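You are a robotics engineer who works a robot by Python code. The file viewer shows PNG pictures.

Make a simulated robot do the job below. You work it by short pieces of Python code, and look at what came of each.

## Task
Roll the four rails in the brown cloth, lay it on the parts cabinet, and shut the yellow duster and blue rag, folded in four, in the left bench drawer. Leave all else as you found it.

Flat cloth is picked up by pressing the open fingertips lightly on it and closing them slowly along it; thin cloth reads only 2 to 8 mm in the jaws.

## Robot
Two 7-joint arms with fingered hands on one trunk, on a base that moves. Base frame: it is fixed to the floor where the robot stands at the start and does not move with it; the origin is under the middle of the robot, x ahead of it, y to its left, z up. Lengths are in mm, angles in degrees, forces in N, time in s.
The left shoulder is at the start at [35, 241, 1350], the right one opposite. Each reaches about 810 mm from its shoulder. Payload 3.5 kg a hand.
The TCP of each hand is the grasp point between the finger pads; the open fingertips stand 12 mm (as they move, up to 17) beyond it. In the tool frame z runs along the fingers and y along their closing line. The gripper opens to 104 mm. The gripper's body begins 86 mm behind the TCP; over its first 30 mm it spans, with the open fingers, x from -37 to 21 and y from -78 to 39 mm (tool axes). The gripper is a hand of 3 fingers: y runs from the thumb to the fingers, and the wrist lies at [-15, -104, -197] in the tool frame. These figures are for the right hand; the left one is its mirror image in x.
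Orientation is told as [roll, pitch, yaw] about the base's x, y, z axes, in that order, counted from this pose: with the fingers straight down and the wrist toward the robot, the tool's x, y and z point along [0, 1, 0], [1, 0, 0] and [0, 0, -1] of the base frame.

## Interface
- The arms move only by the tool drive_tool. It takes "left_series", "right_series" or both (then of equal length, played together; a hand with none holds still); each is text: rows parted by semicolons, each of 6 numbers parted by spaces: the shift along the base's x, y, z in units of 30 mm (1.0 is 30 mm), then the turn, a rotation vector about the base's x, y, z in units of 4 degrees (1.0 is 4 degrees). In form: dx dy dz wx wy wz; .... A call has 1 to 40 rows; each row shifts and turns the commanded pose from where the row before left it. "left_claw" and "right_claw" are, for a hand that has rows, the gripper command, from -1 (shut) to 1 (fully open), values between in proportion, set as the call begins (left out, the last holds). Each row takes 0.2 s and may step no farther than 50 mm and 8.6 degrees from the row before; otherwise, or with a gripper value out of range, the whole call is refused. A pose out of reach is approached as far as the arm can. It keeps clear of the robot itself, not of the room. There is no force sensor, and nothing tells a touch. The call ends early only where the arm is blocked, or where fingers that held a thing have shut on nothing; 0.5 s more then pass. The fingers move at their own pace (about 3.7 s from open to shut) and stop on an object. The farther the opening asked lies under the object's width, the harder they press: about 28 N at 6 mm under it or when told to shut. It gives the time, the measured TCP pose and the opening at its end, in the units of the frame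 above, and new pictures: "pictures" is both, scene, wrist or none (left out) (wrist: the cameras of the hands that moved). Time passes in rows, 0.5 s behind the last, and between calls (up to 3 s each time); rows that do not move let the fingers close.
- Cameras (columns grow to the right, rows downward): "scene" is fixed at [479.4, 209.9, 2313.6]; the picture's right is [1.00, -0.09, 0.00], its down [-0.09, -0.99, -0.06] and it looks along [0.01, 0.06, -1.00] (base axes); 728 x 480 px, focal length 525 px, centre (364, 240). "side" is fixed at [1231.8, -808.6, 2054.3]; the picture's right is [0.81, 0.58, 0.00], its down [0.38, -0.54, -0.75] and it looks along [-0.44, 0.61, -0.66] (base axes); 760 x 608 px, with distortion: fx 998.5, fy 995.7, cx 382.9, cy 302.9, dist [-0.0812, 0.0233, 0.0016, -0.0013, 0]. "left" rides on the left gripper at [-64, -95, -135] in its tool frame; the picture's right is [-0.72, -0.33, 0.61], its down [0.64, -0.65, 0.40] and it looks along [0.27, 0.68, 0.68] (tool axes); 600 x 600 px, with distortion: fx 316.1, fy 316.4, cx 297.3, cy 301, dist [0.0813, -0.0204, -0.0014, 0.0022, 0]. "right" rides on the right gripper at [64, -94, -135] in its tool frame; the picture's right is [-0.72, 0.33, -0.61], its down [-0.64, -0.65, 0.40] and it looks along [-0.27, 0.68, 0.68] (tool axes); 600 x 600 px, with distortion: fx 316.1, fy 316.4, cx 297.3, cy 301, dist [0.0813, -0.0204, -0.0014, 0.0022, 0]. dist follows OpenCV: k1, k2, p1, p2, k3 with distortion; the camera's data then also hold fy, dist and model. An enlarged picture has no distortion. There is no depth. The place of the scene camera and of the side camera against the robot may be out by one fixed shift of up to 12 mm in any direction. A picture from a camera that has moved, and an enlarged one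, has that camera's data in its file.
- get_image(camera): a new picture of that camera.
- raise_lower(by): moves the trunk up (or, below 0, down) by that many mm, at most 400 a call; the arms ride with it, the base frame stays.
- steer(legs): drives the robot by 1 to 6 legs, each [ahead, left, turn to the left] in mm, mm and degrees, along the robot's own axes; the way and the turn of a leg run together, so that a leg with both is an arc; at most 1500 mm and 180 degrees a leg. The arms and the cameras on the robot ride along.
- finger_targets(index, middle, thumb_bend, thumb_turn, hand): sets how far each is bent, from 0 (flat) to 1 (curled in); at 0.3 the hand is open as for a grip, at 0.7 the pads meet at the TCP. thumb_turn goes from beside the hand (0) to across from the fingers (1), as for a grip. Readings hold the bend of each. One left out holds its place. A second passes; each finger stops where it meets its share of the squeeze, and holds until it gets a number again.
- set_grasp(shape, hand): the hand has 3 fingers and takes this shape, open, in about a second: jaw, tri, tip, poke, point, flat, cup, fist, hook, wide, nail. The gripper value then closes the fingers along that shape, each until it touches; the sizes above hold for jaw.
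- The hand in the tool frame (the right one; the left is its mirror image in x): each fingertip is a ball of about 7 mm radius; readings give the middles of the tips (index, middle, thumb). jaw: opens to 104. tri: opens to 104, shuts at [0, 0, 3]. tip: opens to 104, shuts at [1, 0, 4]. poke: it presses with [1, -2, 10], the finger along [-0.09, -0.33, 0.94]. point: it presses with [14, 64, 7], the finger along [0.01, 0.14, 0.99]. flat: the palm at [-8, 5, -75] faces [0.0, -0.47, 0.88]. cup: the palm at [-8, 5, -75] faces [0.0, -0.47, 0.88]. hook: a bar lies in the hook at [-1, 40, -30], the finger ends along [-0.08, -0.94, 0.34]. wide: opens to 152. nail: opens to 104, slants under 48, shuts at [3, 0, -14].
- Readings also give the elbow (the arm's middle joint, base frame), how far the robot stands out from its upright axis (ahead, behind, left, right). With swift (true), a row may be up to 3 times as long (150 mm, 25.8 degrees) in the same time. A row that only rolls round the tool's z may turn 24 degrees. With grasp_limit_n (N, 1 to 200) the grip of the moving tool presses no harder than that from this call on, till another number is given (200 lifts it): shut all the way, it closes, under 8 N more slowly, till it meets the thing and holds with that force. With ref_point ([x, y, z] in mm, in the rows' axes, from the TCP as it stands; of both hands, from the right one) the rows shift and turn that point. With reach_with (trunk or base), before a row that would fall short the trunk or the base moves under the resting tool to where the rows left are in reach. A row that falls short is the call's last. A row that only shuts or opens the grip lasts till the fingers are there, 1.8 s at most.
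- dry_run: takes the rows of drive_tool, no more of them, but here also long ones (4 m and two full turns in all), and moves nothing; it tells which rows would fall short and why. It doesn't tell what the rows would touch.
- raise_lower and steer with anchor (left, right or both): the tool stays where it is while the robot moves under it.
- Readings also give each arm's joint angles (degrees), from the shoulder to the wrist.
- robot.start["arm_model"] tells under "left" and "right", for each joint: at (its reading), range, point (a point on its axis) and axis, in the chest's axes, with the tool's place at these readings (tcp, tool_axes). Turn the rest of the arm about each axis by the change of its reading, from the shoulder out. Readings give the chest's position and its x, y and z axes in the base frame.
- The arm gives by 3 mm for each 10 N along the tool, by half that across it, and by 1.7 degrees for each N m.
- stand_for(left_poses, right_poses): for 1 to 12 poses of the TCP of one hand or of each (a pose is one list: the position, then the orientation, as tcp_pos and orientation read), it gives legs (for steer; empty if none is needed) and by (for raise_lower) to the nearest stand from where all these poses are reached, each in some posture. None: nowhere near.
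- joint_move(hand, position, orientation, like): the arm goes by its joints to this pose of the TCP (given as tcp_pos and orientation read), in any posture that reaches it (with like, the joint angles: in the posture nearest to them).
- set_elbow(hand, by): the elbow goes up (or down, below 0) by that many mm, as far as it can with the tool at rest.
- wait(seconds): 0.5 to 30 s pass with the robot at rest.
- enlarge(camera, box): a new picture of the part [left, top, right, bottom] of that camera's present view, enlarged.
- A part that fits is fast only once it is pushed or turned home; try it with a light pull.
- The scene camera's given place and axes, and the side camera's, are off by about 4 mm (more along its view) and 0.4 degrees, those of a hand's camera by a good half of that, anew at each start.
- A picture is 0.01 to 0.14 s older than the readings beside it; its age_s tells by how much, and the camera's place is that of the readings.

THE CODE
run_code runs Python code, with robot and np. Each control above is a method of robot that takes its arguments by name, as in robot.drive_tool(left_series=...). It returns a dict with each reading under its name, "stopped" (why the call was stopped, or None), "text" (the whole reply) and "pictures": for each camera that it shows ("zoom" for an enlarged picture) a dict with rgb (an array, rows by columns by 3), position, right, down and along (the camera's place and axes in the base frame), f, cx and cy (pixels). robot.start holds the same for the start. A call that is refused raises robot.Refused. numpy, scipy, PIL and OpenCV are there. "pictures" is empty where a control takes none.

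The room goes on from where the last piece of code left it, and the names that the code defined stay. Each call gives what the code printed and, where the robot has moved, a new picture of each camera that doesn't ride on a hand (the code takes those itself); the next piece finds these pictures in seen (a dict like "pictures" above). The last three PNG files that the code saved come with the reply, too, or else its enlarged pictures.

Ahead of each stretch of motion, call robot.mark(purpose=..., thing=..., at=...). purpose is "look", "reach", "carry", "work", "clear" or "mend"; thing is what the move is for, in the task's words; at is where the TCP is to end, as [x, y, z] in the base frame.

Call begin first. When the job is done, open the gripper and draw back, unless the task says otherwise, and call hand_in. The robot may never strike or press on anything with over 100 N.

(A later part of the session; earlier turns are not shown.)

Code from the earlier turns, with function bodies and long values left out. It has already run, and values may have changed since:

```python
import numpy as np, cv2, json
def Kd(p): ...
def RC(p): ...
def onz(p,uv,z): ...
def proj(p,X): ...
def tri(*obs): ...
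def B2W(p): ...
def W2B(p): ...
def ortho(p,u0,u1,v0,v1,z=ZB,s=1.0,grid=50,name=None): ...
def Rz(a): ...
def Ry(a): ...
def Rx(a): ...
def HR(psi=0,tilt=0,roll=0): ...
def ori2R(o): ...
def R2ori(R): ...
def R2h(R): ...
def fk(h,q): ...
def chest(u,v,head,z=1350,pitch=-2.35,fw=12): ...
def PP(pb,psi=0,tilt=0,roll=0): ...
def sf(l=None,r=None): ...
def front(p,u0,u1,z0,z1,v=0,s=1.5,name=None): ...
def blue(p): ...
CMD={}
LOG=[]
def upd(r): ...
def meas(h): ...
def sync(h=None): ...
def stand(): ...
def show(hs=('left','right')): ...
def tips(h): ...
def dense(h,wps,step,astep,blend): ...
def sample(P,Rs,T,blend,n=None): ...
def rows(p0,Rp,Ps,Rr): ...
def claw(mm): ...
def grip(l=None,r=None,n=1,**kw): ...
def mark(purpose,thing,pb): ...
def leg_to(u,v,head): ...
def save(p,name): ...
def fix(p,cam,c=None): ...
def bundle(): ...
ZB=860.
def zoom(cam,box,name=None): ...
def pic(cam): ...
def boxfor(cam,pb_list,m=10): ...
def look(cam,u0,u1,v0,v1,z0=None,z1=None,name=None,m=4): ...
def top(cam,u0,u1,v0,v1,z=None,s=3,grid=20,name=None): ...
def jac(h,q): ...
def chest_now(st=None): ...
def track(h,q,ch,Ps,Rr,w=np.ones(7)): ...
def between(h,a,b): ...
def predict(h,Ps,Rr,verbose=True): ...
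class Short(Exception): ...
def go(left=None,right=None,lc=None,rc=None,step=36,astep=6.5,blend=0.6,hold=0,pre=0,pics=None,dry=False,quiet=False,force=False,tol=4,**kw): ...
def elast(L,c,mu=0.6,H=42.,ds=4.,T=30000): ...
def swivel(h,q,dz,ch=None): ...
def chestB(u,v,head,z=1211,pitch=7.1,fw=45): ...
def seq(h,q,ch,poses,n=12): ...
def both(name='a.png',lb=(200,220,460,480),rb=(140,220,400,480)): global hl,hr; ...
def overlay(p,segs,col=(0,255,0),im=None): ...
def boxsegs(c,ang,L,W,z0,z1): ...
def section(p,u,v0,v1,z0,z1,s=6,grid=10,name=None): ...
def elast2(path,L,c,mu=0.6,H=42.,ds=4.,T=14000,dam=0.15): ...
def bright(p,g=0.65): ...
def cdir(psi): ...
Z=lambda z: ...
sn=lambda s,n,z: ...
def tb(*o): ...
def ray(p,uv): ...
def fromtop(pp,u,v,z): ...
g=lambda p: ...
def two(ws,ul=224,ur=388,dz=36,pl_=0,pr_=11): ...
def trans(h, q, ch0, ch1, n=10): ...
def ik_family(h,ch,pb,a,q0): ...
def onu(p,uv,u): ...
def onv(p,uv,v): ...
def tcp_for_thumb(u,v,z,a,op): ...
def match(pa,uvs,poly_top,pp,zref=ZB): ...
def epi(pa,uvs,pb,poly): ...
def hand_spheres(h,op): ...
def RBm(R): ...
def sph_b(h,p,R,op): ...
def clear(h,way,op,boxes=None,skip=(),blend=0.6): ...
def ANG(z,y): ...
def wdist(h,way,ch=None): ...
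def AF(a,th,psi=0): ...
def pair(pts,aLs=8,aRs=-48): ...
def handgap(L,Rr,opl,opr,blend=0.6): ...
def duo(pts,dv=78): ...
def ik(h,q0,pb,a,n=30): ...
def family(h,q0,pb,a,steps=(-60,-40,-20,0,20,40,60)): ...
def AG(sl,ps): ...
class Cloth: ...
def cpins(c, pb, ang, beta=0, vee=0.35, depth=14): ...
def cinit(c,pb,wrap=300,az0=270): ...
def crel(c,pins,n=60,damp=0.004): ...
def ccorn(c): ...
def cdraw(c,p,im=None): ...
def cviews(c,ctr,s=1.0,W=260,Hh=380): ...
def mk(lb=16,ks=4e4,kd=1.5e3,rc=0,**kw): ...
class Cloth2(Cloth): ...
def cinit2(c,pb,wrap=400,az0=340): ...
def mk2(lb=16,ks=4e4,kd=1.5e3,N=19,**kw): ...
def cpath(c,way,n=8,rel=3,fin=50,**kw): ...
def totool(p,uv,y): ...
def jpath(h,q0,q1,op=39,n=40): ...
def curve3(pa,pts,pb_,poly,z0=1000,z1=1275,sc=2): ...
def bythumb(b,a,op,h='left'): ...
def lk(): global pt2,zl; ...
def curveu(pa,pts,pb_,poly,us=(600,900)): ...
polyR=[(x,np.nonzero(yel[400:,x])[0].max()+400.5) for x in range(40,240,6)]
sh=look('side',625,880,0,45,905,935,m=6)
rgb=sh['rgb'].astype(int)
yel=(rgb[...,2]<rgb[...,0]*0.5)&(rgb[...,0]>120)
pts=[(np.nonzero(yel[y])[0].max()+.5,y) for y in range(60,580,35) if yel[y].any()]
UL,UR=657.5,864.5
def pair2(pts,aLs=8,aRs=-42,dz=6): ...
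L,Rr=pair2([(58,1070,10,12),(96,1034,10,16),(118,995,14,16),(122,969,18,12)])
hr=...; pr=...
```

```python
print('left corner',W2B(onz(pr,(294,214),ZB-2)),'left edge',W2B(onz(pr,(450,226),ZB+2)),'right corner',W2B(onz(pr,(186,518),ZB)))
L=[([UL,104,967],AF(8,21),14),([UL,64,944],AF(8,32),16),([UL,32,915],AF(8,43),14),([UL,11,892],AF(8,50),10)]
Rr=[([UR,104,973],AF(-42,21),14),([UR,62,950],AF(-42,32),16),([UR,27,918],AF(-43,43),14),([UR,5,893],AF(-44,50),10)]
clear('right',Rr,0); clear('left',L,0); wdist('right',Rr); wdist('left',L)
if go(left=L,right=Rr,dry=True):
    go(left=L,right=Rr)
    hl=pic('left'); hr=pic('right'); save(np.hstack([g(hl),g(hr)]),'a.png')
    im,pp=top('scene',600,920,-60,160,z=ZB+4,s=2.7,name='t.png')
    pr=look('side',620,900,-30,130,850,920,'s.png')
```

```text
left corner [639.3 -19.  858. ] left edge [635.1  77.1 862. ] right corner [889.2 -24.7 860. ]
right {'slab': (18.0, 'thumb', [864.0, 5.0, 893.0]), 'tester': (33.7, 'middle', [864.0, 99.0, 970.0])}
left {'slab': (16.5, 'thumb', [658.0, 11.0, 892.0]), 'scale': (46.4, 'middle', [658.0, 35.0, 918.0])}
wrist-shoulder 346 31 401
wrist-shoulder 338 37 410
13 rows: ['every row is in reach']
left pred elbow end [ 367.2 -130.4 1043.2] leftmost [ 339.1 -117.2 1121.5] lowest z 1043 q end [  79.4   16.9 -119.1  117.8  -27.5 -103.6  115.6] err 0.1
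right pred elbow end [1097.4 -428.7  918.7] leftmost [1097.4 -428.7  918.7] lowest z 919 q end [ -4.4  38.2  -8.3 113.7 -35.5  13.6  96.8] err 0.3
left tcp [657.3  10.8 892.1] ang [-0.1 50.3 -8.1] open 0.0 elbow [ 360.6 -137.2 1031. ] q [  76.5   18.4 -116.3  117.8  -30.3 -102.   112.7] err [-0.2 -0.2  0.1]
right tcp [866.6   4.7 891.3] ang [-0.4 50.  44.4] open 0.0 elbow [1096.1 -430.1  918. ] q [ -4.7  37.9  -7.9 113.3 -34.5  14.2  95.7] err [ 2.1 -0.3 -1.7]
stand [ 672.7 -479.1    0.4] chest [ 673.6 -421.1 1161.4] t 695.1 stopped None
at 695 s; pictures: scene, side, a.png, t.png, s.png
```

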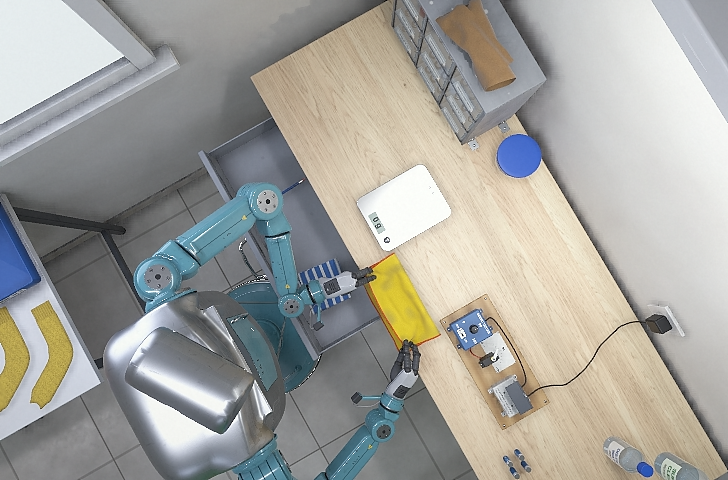

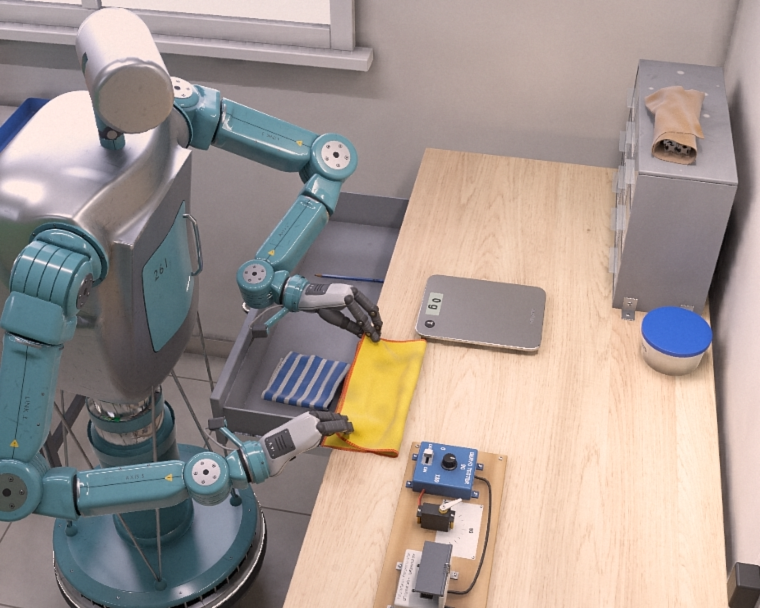

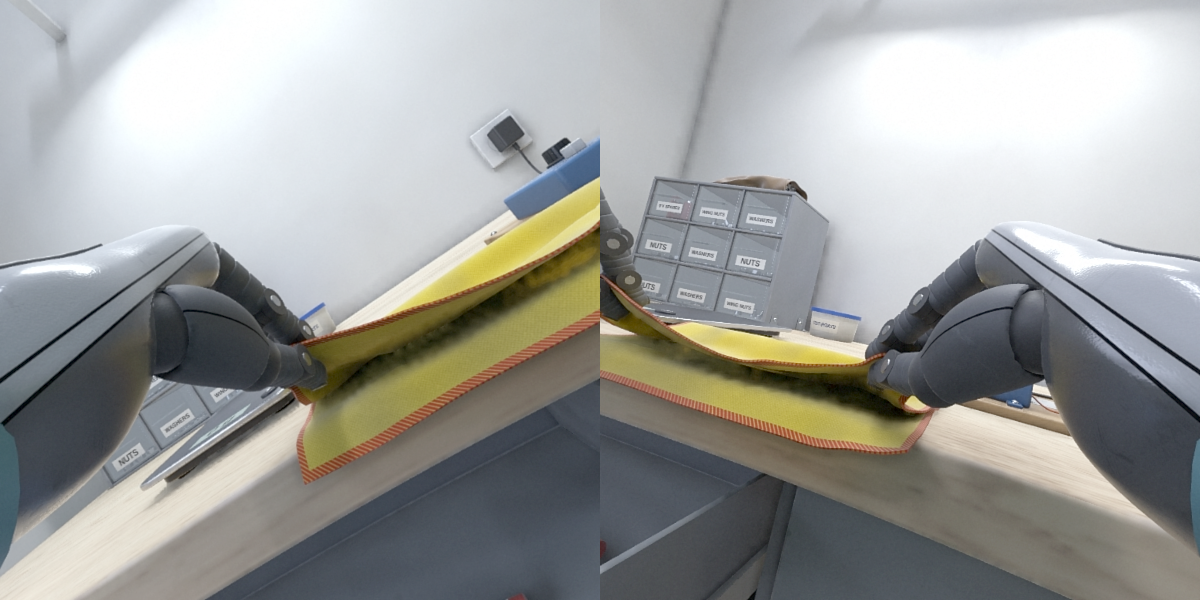

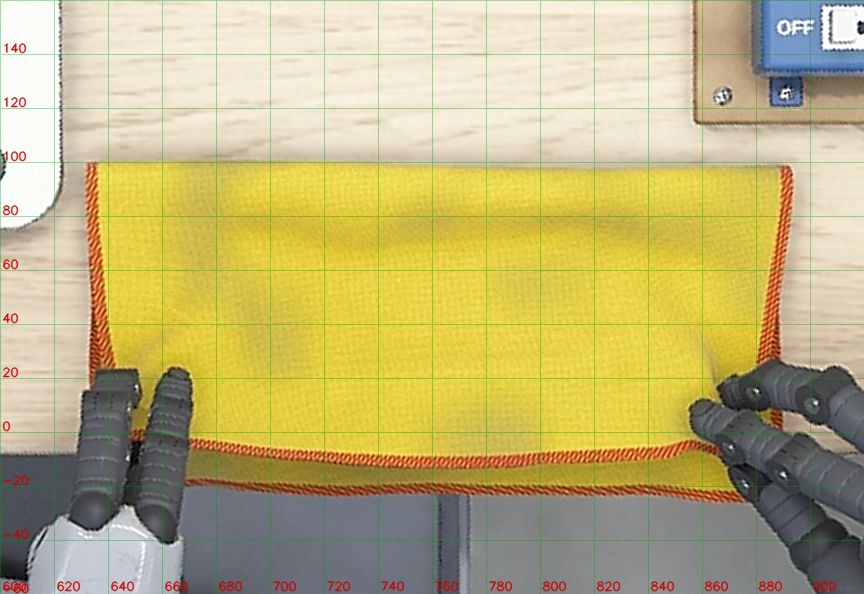

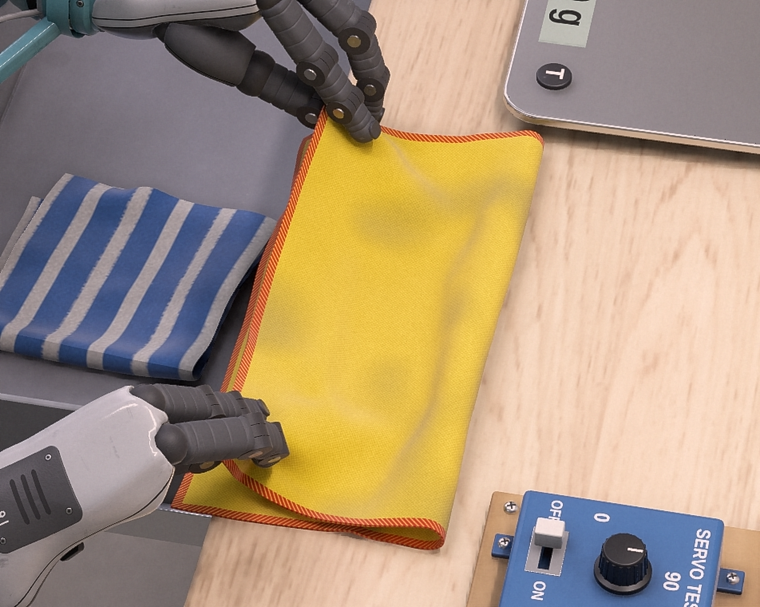

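```python
go(left=[([656.5,7,889],AF(8,52),6)],right=[([864.5,-1,890.5],AF(-44,52),6)],quiet=True)
mark('clear','yellow duster',[616,5,889])
grip(l=18,r=18)
im,pp=top('scene',580,940,-60,140,z=ZB+4,s=2.5,name='t0.png')
go(left=[([616,5,889],AF(8,52),9)],right=[([905,-3,890.5],AF(-44,52),9)])
hl=pic('left'); hr=pic('right'); save(np.hstack([g(hl),g(hr)]),'a.png')
im,pp=top('scene',580,940,-60,140,z=ZB+4,s=2.5,name='t.png')
pr=look('side',600,920,-30,130,850,920,'s.png')
```

```text
left tcp [656.7   6.8 889.4] ang [-0.2 52.2 -7.8] open 19.2 elbow [ 356.9 -147.6 1015. ] q [  72.7   19.2 -114.7  116.9  -35.5 -101.5  110.3] err [ 0.2 -0.2  0.4]
right tcp [865.9  -1.2 889.3] ang [-0.1 52.  44. ] open 18.2 elbow [1085.7 -438.6  912. ] q [ -6.2  35.1  -6.1 112.7 -35.   17.3  93. ] err [ 1.4 -0.2 -1.2]
stand [ 672.7 -479.1    0.4] chest [ 673.5 -421.4 1162. ] t 697.7 stopped None
left tcp [616.3   4.6 888.9] ang [-0.2 52.2 -7.8] open 19.2 elbow [ 313.2 -164.1 1016. ] q [  71.3   27.9 -114.3  121.8  -39.8  -98.2  110. ] err [ 0.3 -0.4 -0.1]
right tcp [906.5  -2.8 889.6] ang [-0.1 52.  44. ] open 18.2 elbow [1098.  -445.3  922. ] q [ -8.4  37.5  -0.2 109.8 -31.6  23.3  93.4] err [ 1.5  0.2 -0.9]
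stand [ 672.7 -479.1    0.4] chest [ 673.4 -421.2 1161.6] t 699.3 stopped None
at 699 s; pictures: scene, side, a.png, t.png, s.png
```

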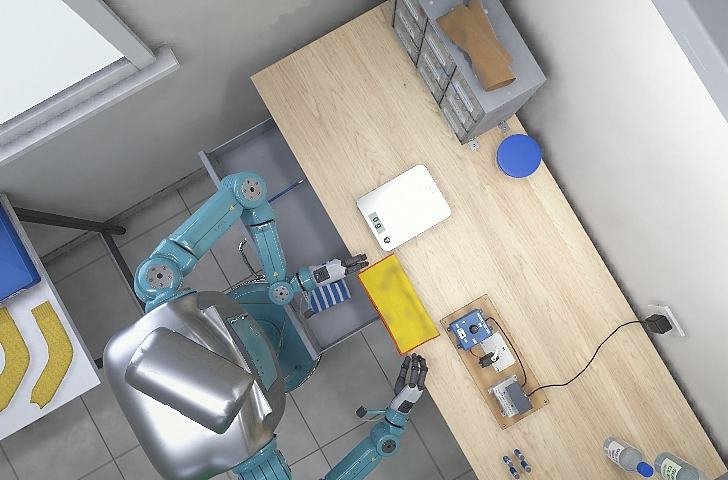

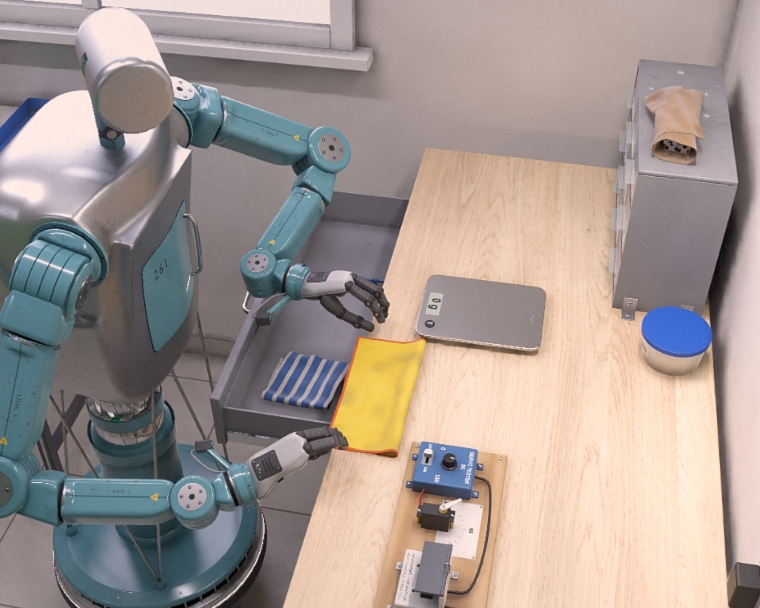

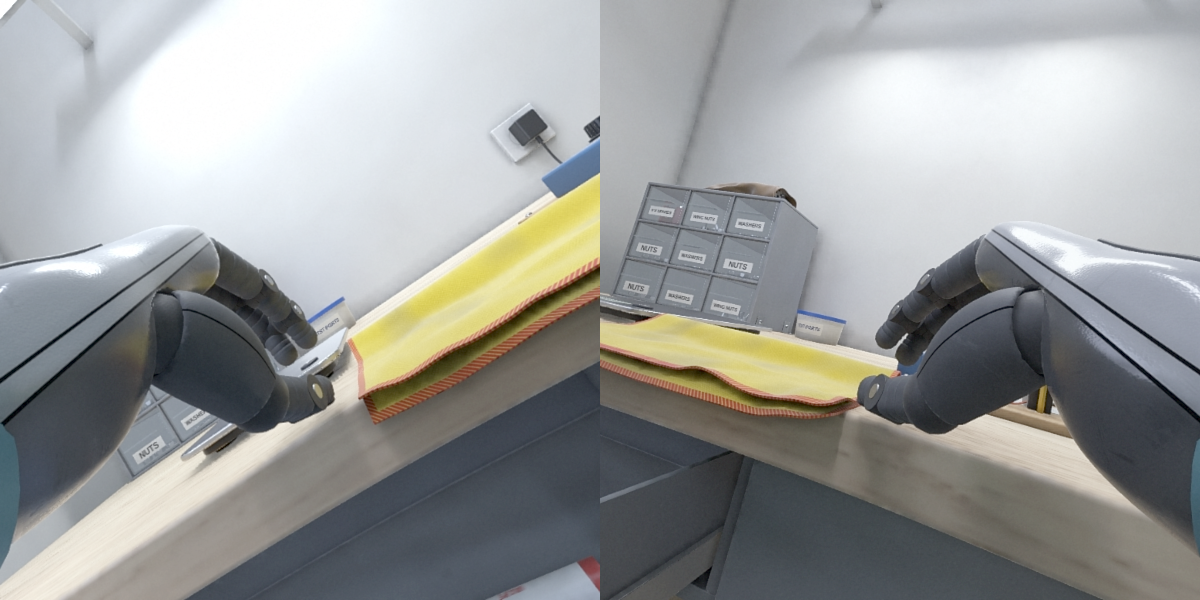

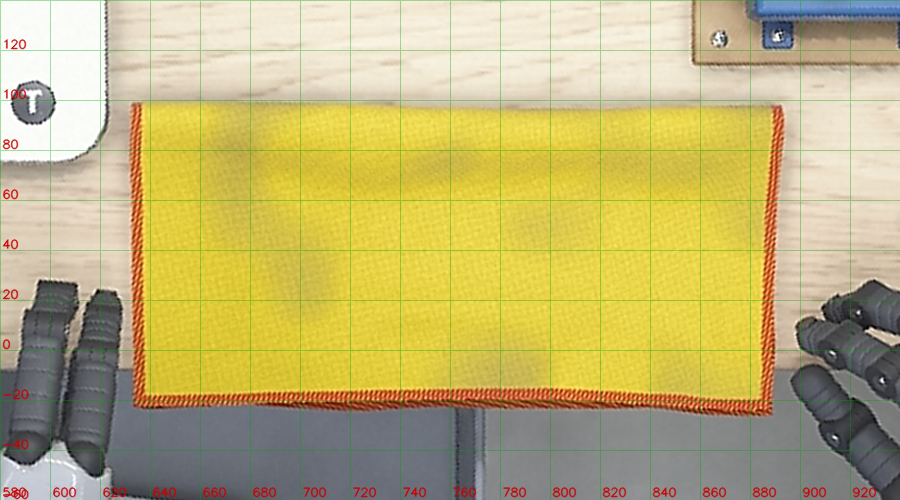

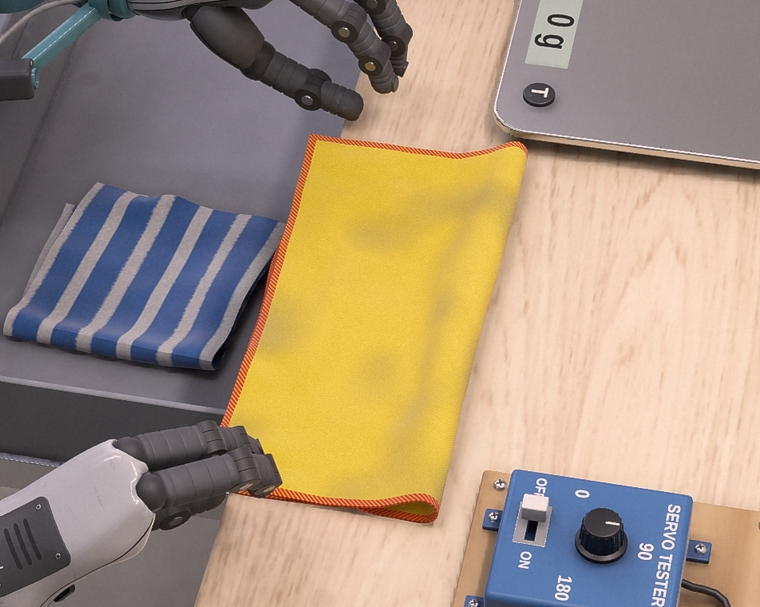

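```python
aN=(-90,1.5,0); aFa=(90,1.5,0); UC=761.5; VL,VR=3,79
L=[([620,3,918],AF(8,46),20),([698,2,945],(-45,15,0)),([UC,VL,ZB+42],aN),([UC,VL,ZB+24],aN,12)]
Rr=[([903,0,918],AF(-43,46),20),([838,58,950],(60,20,10)),([UC,VR,ZB+42],aFa),([UC,VR,ZB+24],aFa,12)]
clear('left',L,56); clear('right',Rr,56); wdist('left',L); wdist('right',Rr); handgap(L,Rr,56,56)
print(go(left=L,right=Rr,dry=True,astep=7.5))
for h,w in(('left',L),('right',Rr)):
    P,Rs=sample(*dense(h,w,36,7.5,.6),.6,27); print(h,[round(float((sph_b(h,p,R,min(56,19+28*(0.2*(i+1)+0.3)))[0][:9,2]-sph_b(h,p,R,0)[1][:9]).min()-ZB)) for i,(p,R) in enumerate(zip(P,Rs))])
print([ (l.get('left_tcp_pos'),l.get('right_tcp_pos')) for l in LOG[-1:]])
```

```text
left {'slab': (-0.5, 'thumb', [616.0, 5.0, 890.0]), 'scale': (47.0, 'middle', [616.0, 5.0, 890.0])}
right {'slab': (8.1, 'thumb', [905.0, -3.0, 891.0]), 'board': (58.4, 'tk', [762.0, 79.0, 884.0])}
wrist-shoulder 291 14 482
wrist-shoulder 351 8 502
hand gap (18.0, 'mk2', 'ik2', 41)
18 rows: ['every row is in reach']
left pred elbow end [ 412.4 -100.7 1160.9] leftmost [ 290.9 -140.5 1105.6] lowest z 1020 q end [ 101.8    8.6 -108.8   80.   116.4  -37.3  -32.9] err 0.1
right pred elbow end [1036.4 -131.5 1089.4] leftmost [1036.4 -131.5 1089.4] lowest z 928 q end [ 83.9  29.6 -78.7  72.4 -73.1  64.7 124.7] err 0.3
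True
left [3, 9, 17, 24, 28, 32, 36, 40, 44, 48, 52, 57, 61, 62, 61, 58, 54, 50, 47, 43, 39, 35, 31, 25, 19, 14, 13]
right [5, 9, 17, 24, 27, 30, 33, 37, 40, 44, 48, 52, 56, 60, 63, 63, 60, 55, 50, 45, 41, 36, 30, 24, 18, 14, 13]
[([467.3, 227.0, 888.9], [579.8, -40.7, 889.6])]
at 699 s; pictures: scene, side
```

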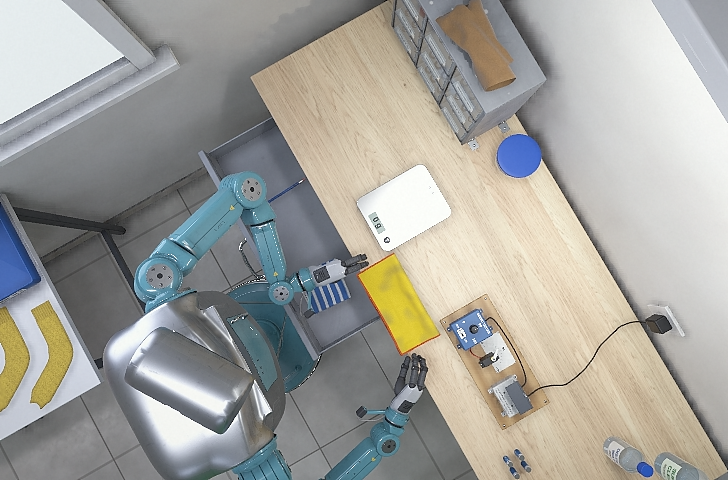

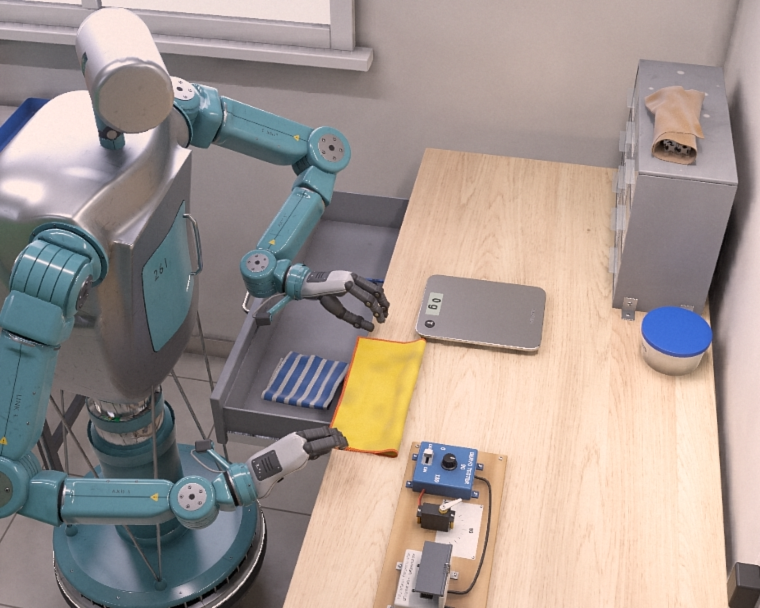

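```python
mark('reach','yellow duster: middle line',[UC,VL,ZB+14])
go(left=[([617,4,906],AF(8,48),16)],right=[([904,-1,907],AF(-44,48),16)],quiet=True)
L=[([698,2,945],(-45,15,0)),([UC,VL,ZB+42],aN),([UC,VL,ZB+24],aN,12),([UC,VL,ZB+15],aN,4)]
Rr=[([838,58,950],(60,20,10)),([UC,VR,ZB+42],aFa),([UC,VR,ZB+24],aFa,12),([UC,VR,ZB+15],aFa,4)]
handgap(L,Rr,56,56)
go(left=L,right=Rr,astep=7.5,lc=claw(56),rc=claw(56))
print(tips('left')-[0,0,ZB]); print(tips('right')-[0,0,ZB])
both('a.png',(200,260,440,500),(160,260,400,500))
im,pp=top('scene',580,940,-60,140,z=ZB+4,s=2.5,name='t.png')
```

```text
hand gap (17.5, 'mk2', 'ik2', 35)
left tcp [762.4   2.5 875.6] ang [-90.    1.7  -0.2] open 54.7 elbow [ 415.4 -100.5 1159. ] q [ 101.4    8.1 -110.3   79.3  117.9  -36.   -34.3] err [ 0.9 -0.5  0.6]
right tcp [763.2  78.7 874.2] ang [89.7  1.5  0. ] open 55.7 elbow [1034.9 -135.  1076. ] q [ 80.5  29.1 -74.6  72.  -76.7  66.1 124.6] err [ 1.7 -0.3 -0.8]
stand [ 672.7 -479.1    0.4] chest [ 673.5 -421.4 1162.1] t 704.4 stopped None
[[796.9  -3.1  12.8]
 [797.6  13.6  12.5]
 [726.3   2.2  11.8]]
[[727.8  73.1  11.4]
 [728.5  90.   10.8]
 [799.4  78.6   9.8]]
at 704 s; pictures: scene, side, a.png, t.png
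```

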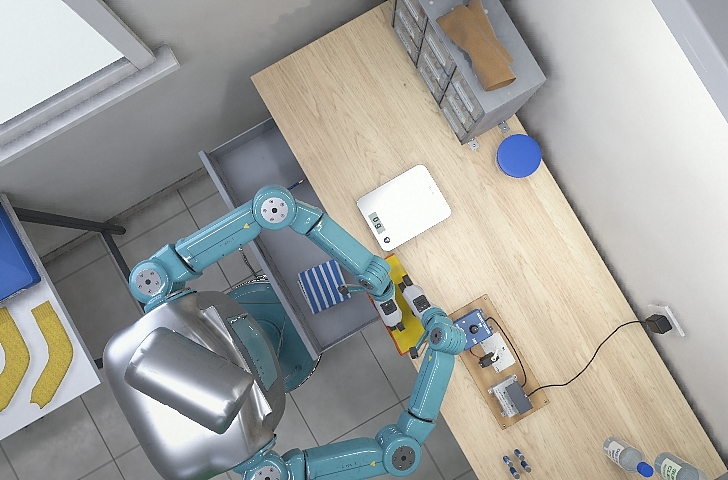

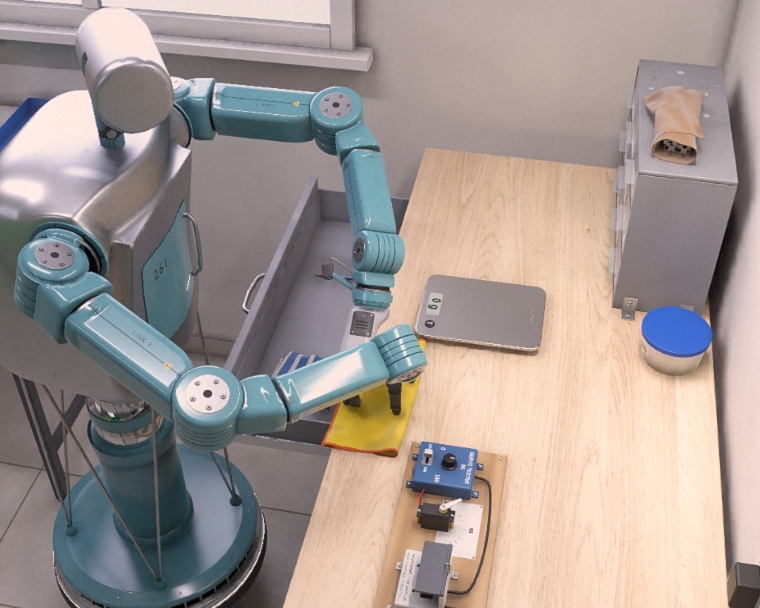

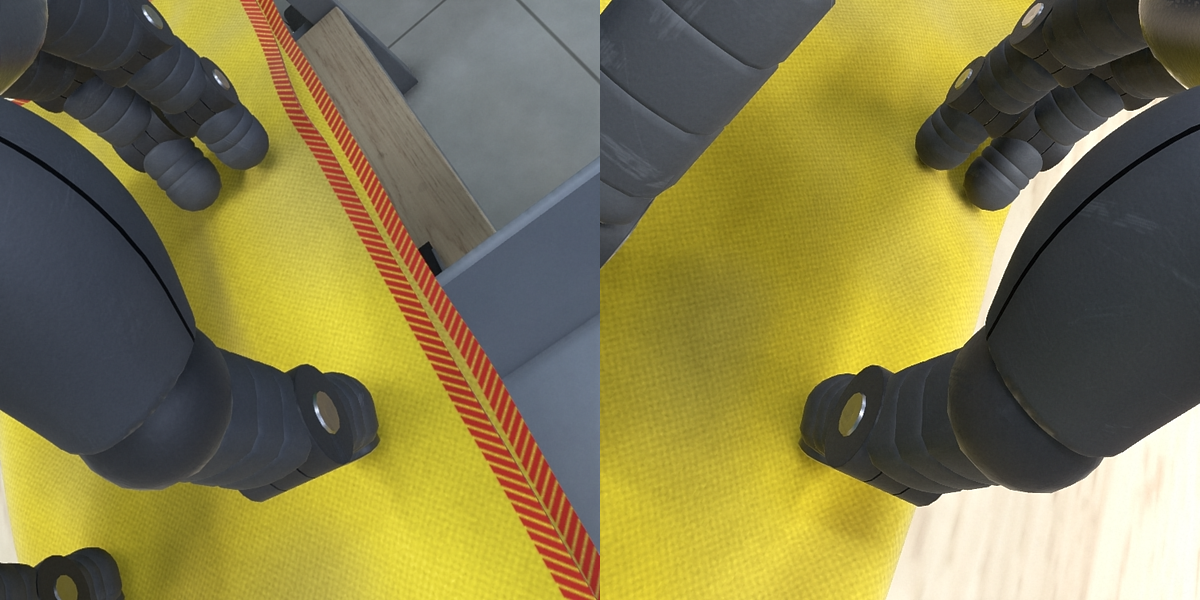

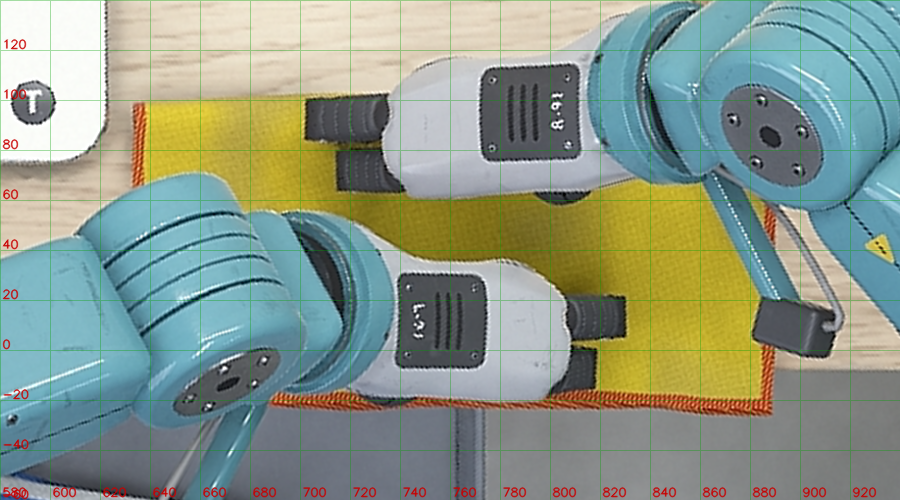

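```python
for l in LOG:
    if 'left_tcp_pos' in l and 'right_tcp_pos' in l:
        p=W2B(l['left_tcp_pos'])
        if abs(p[0]-752)<14 and abs(p[1]-4)<5 and p[2]<ZB+20:
            o=[]
            for h in('left','right'):
                R=ori2R(l[h+'_orientation']); T=W2B(np.array(l[h+'_tcp_pos'])+np.array(l[h+'_fingertips'])@R.T); o.append((round(W2B(l[h+'_tcp_pos'])[2]-ZB,1),l[h+'_opening'],(T[:,2]-ZB).round(1).tolist()))
            print(l['time'],o)
```

```text
593.8 [(np.float64(14.2), 54.7, [11.5, 11.3, 10.8]), (np.float64(14.2), 55.0, [10.8, 11.7, 10.4])]
594.9 [(np.float64(13.5), 54.7, [10.8, 10.6, 10.1]), (np.float64(13.6), 55.0, [10.1, 11.0, 9.9])]
596.5 [(np.float64(13.4), 14.1, [10.9, 10.6, 12.0]), (np.float64(13.0), 14.7, [10.5, 10.5, 11.7])]
597.8 [(np.float64(13.9), 6.4, [10.6, 12.4, 12.5]), (np.float64(13.1), 5.1, [10.7, 10.2, 11.3])]
704.4 [(np.float64(15.6), 54.7, [12.8, 12.5, 11.8]), (np.float64(14.2), 55.7, [11.4, 10.8, 9.8])]
at 704 s; pictures: none, as the robot has not moved
```

```python
go(left=[([UC-.5,VL,ZB+12.2],aN,4)],right=[([UC-1,VR,ZB+13.0],aFa,4)],quiet=True)
print(tips('left')-[0,0,ZB]); print(tips('right')-[0,0,ZB])
mark('work','yellow duster: second fold',[UC,VL,ZB+12.5])
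grip(l=22,r=22)
print(tips('left')-[0,0,ZB]); print(tips('right')-[0,0,ZB])
both('a.png',(200,230,480,510),(120,230,400,510))
pr=look('side',600,920,-30,130,850,920,'s.png')
im,pp=top('scene',580,940,-60,140,z=ZB+4,s=2.5,name='t.png')
```

```text
[[796.4  -3.1  10.8]
 [797.   13.6  10.4]
 [725.7   2.3   9.9]]
[[726.7  72.7  10.5]
 [727.5  89.6   9.9]
 [799.3  78.   10. ]]
left tcp [761.9   2.6 872.9] ang [-90.    1.7  -0.2] open 14.1 elbow [ 415.4 -100.5 1157. ] q [ 101.     8.1 -110.3   79.2  117.8  -35.9  -34.5] err [ 0.9 -0.4  0.7]
right tcp [762.1  78.3 871.9] ang [89.7  1.5  0. ] open 13.1 elbow [1034.  -134.5 1075. ] q [ 80.3  29.  -74.7  71.9 -76.8  65.8 124.6] err [ 1.6 -0.7 -1.1]
stand [ 672.7 -479.1    0.4] chest [ 673.5 -421.4 1162.1] t 707.1 stopped None
[[770.9  -4.   11.4]
 [772.5  13.3  10.6]
 [754.9   1.5  12.3]]
[[755.3  72.3  10.4]
 [752.6  88.7  10.1]
 [769.1  77.4  11.8]]
at 708 s; pictures: scene, side, a.png, s.png, t.png
```

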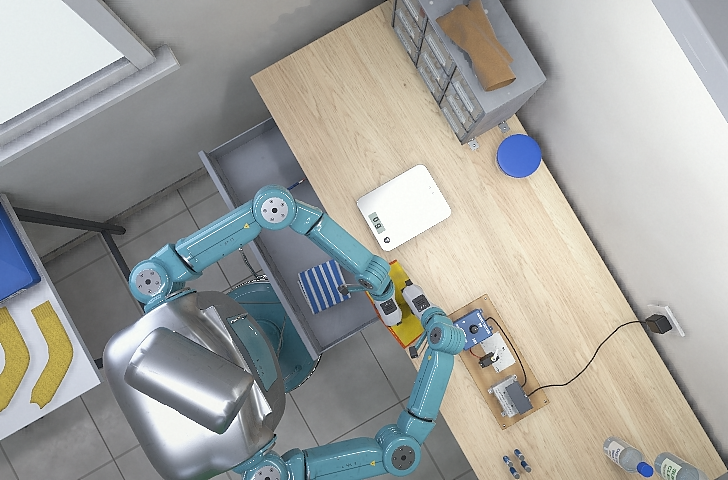

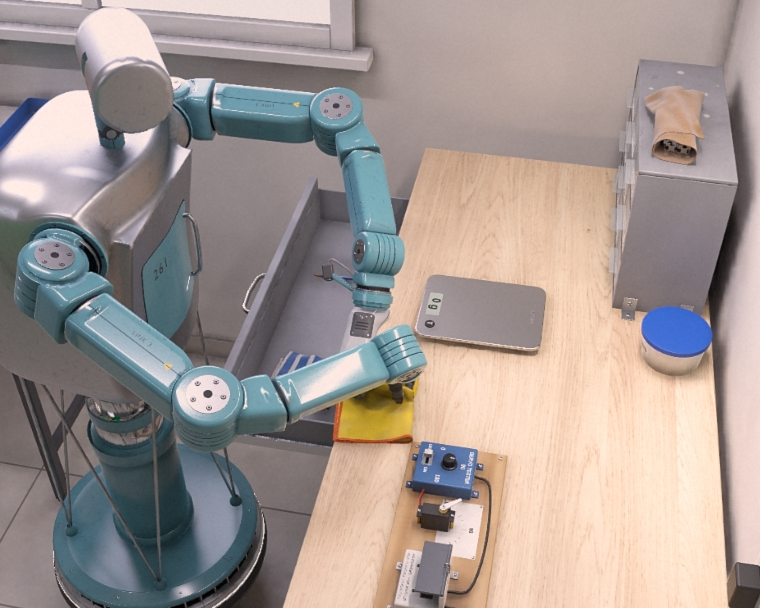

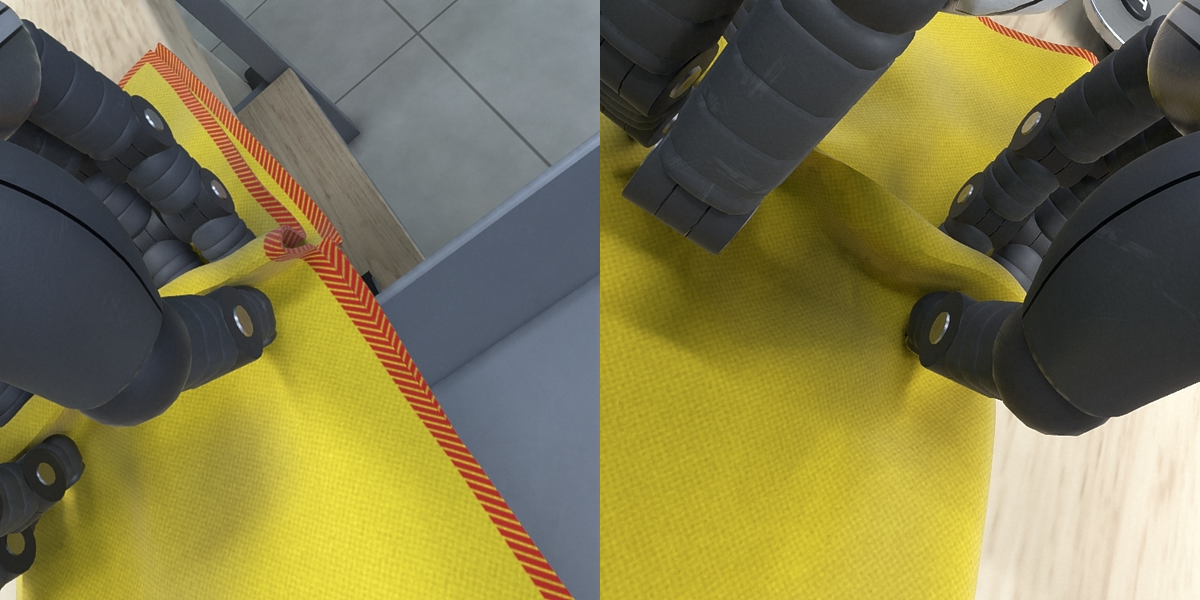

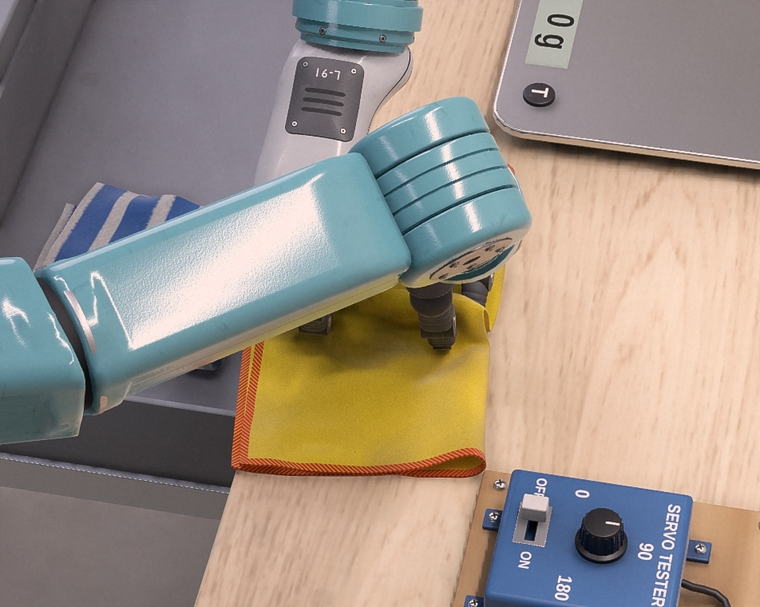

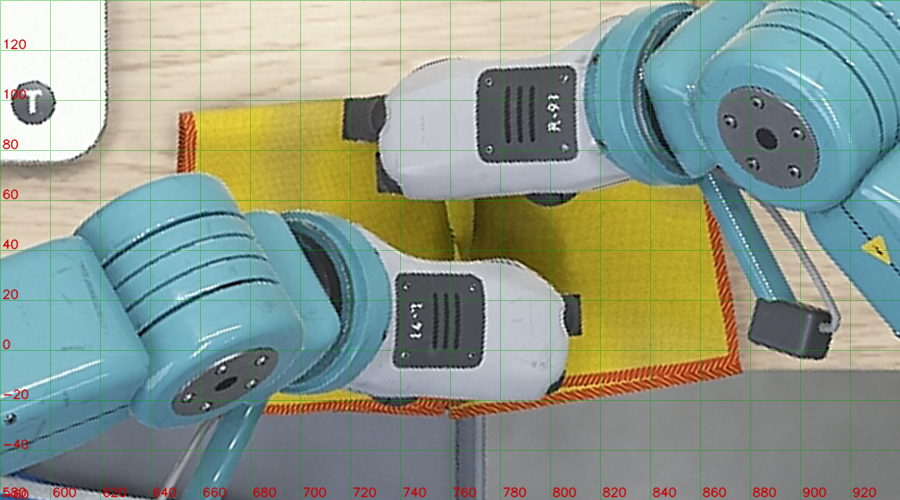

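```python
hl=pic('left'); hr=pic('right'); save(np.hstack([g(hl),g(hr)]),'a.png')
i1=ortho(hr,620,900,-50,120,z=ZB+3,s=3,grid=20); i2=ortho(hl,620,900,-50,120,z=ZB+3,s=3,grid=20)
save(np.vstack([i1,i2]),'b.png')
```

```text
at 708 s; pictures: a.png, b.png
```

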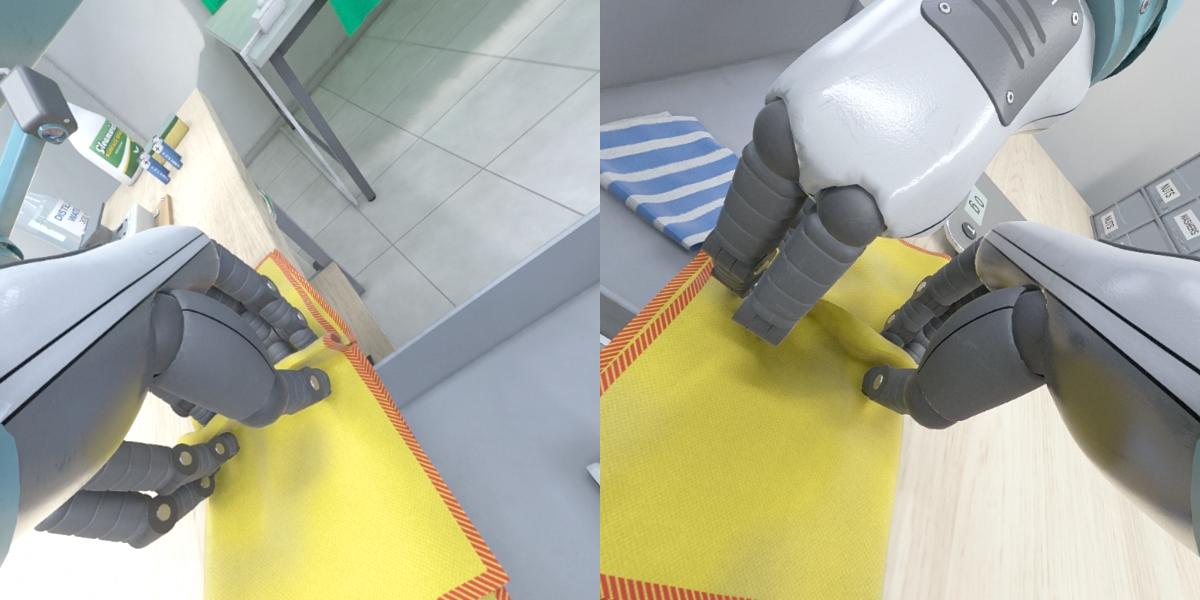

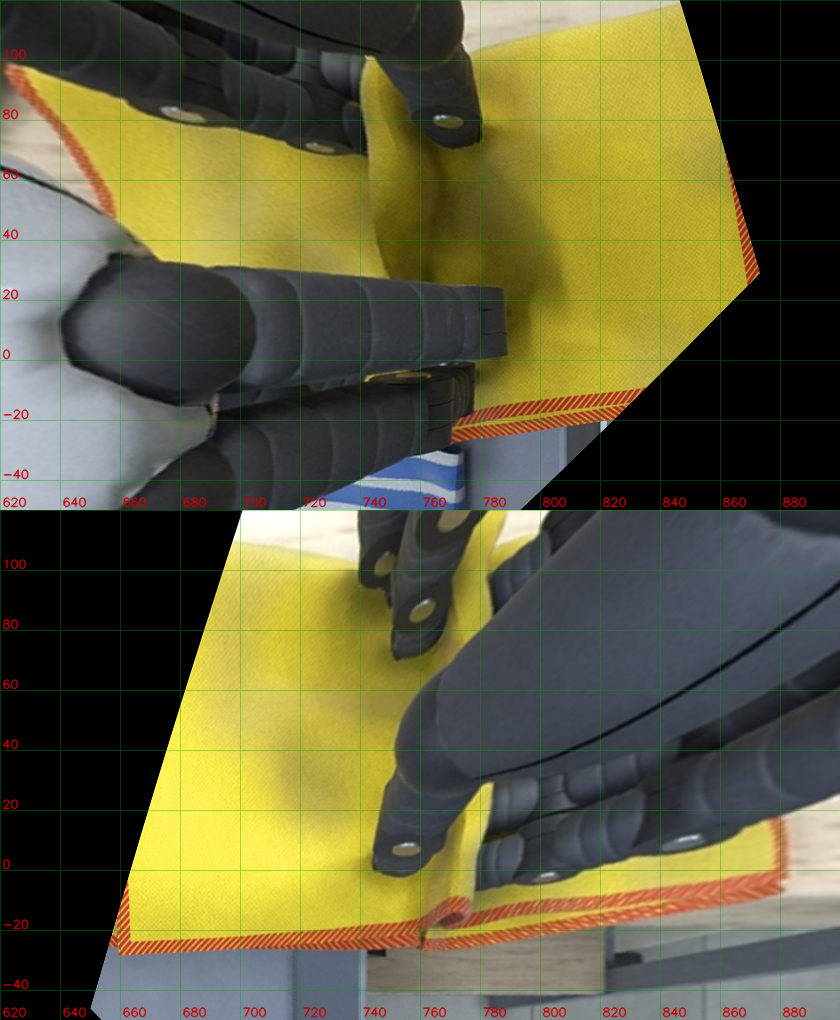

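```python
mark('mend','yellow duster: re-centre the far pinch',[UC-6,VR,ZB+13])
go(left=[(CMD['left'][0],None)],right=[([UC-3,VR,ZB+22],aFa,3)],lc=-1,rc=claw(44),hold=1)
print(tips('left')-[0,0,ZB]); print(tips('right')-[0,0,ZB])
both('a.png',(200,230,480,510),(120,230,400,510))
pr=look('side',600,920,-30,130,850,920,'s.png')
im,pp=top('scene',580,940,-60,140,z=ZB+4,s=2.5,name='t.png')
```

```text
left tcp [761.8   2.6 873.7] ang [-90.    1.7  -0.2] open 0.0 elbow [ 415.4 -100.5 1157. ] q [ 101.1    8.1 -110.3   79.2  117.8  -35.9  -34.5] err [ 0.8 -0.4  1.5]
right tcp [760.   78.7 880.9] ang [89.7  1.5  0. ] open 43.8 elbow [1033.5 -133.2 1079. ] q [ 81.2  28.9 -74.5  72.3 -76.7  66.4 125.5] err [ 1.5 -0.3 -1.1]
stand [ 672.7 -479.1    0.4] chest [ 673.4 -421.5 1162.1] t 710.0 stopped None
[[766.8  -4.    9.4]
 [765.3  10.7  11.4]
 [755.8   2.4  10.8]]
[[730.3  72.5  17.2]
 [730.5  89.6  17.5]
 [789.9  78.9  17.5]]
at 710 s; pictures: scene, side, a.png, s.png, t.png
```

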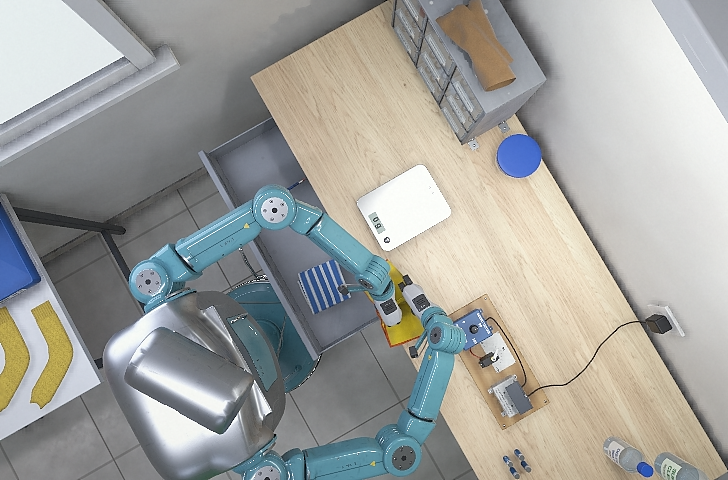

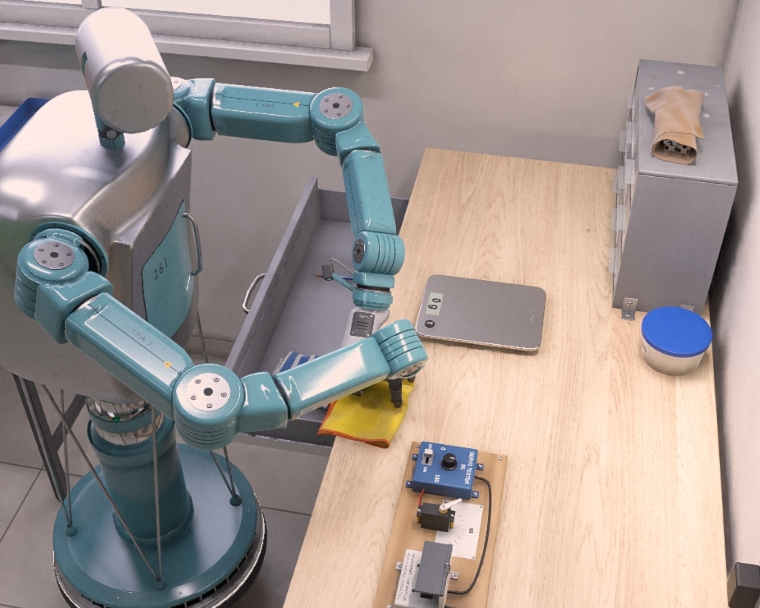

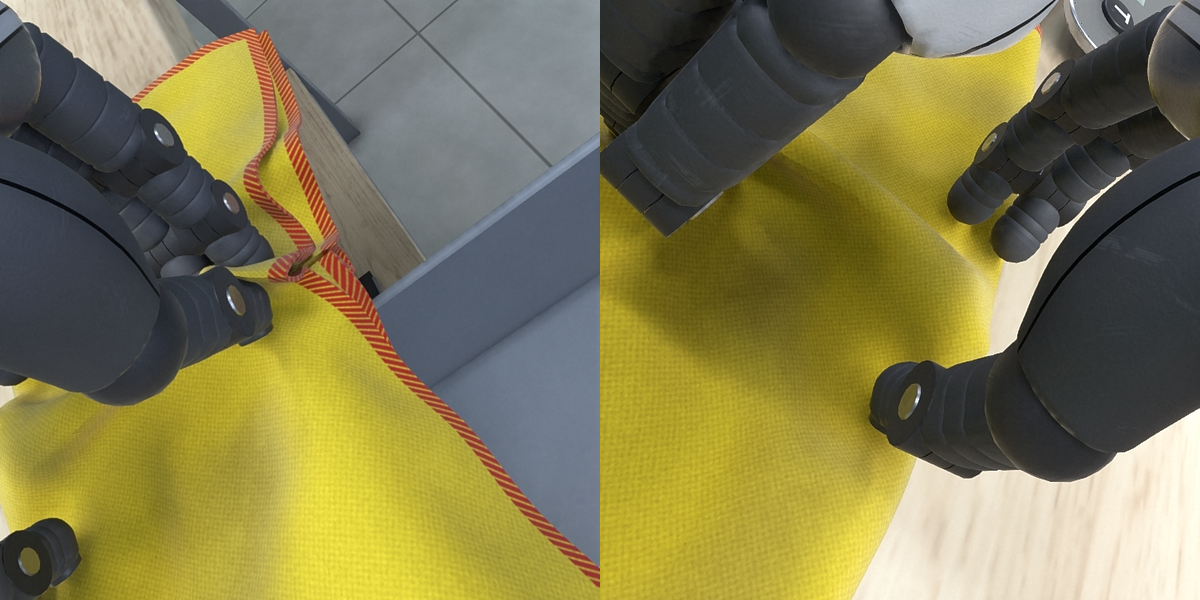

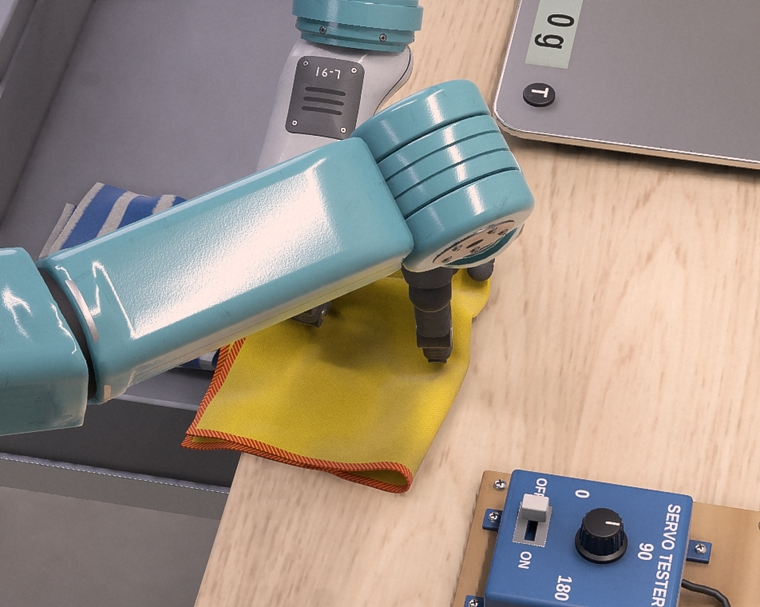

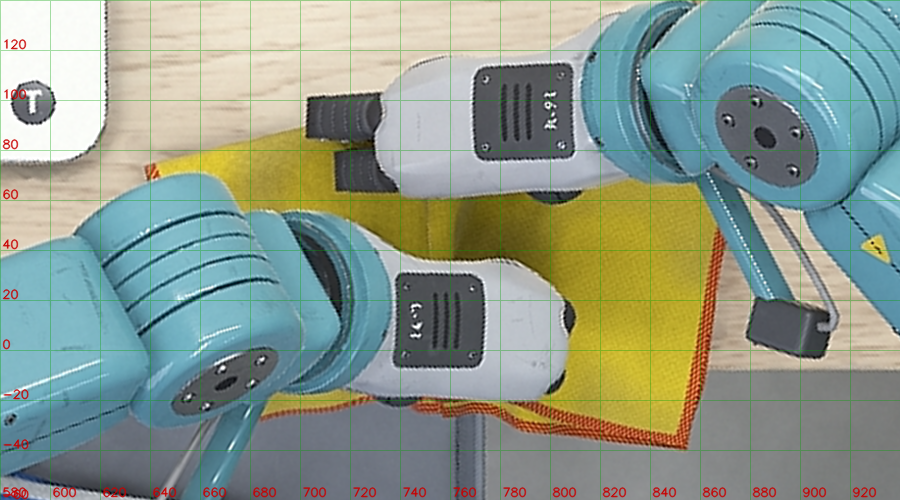

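```python
print('far right (side)',[W2B(onz(pr,uv,z)).round(1) for uv,z in(((406,492),ZB+1),((412,478),ZB+7),((398,464),ZB+12))])
print('front right',W2B(onz(pr,(183,446),ZB)).round(1), 'mid',W2B(onz(pr,(310,466),ZB+1)).round(1))
hr=pic('right'); hl=pic('left')
im,pq=top('scene',625,735,40,110,z=ZB+8,s=7,grid=10,name='t.png')
i1=ortho(hr,620,900,-60,120,z=ZB+3,s=3,grid=20); i2=ortho(hl,620,900,-60,120,z=ZB+3,s=3,grid=20)
save(np.vstack([i1,i2]),'b.png')
```

```text
far right (side) [array([873.5,  78.3, 861. ]), array([869.2,  80.4, 867. ]), array([866. ,  72.8, 872. ])]
front right [865.3 -36.8 860. ] mid [866.5  28.4 861. ]
at 710 s; pictures: t.png, b.png
```

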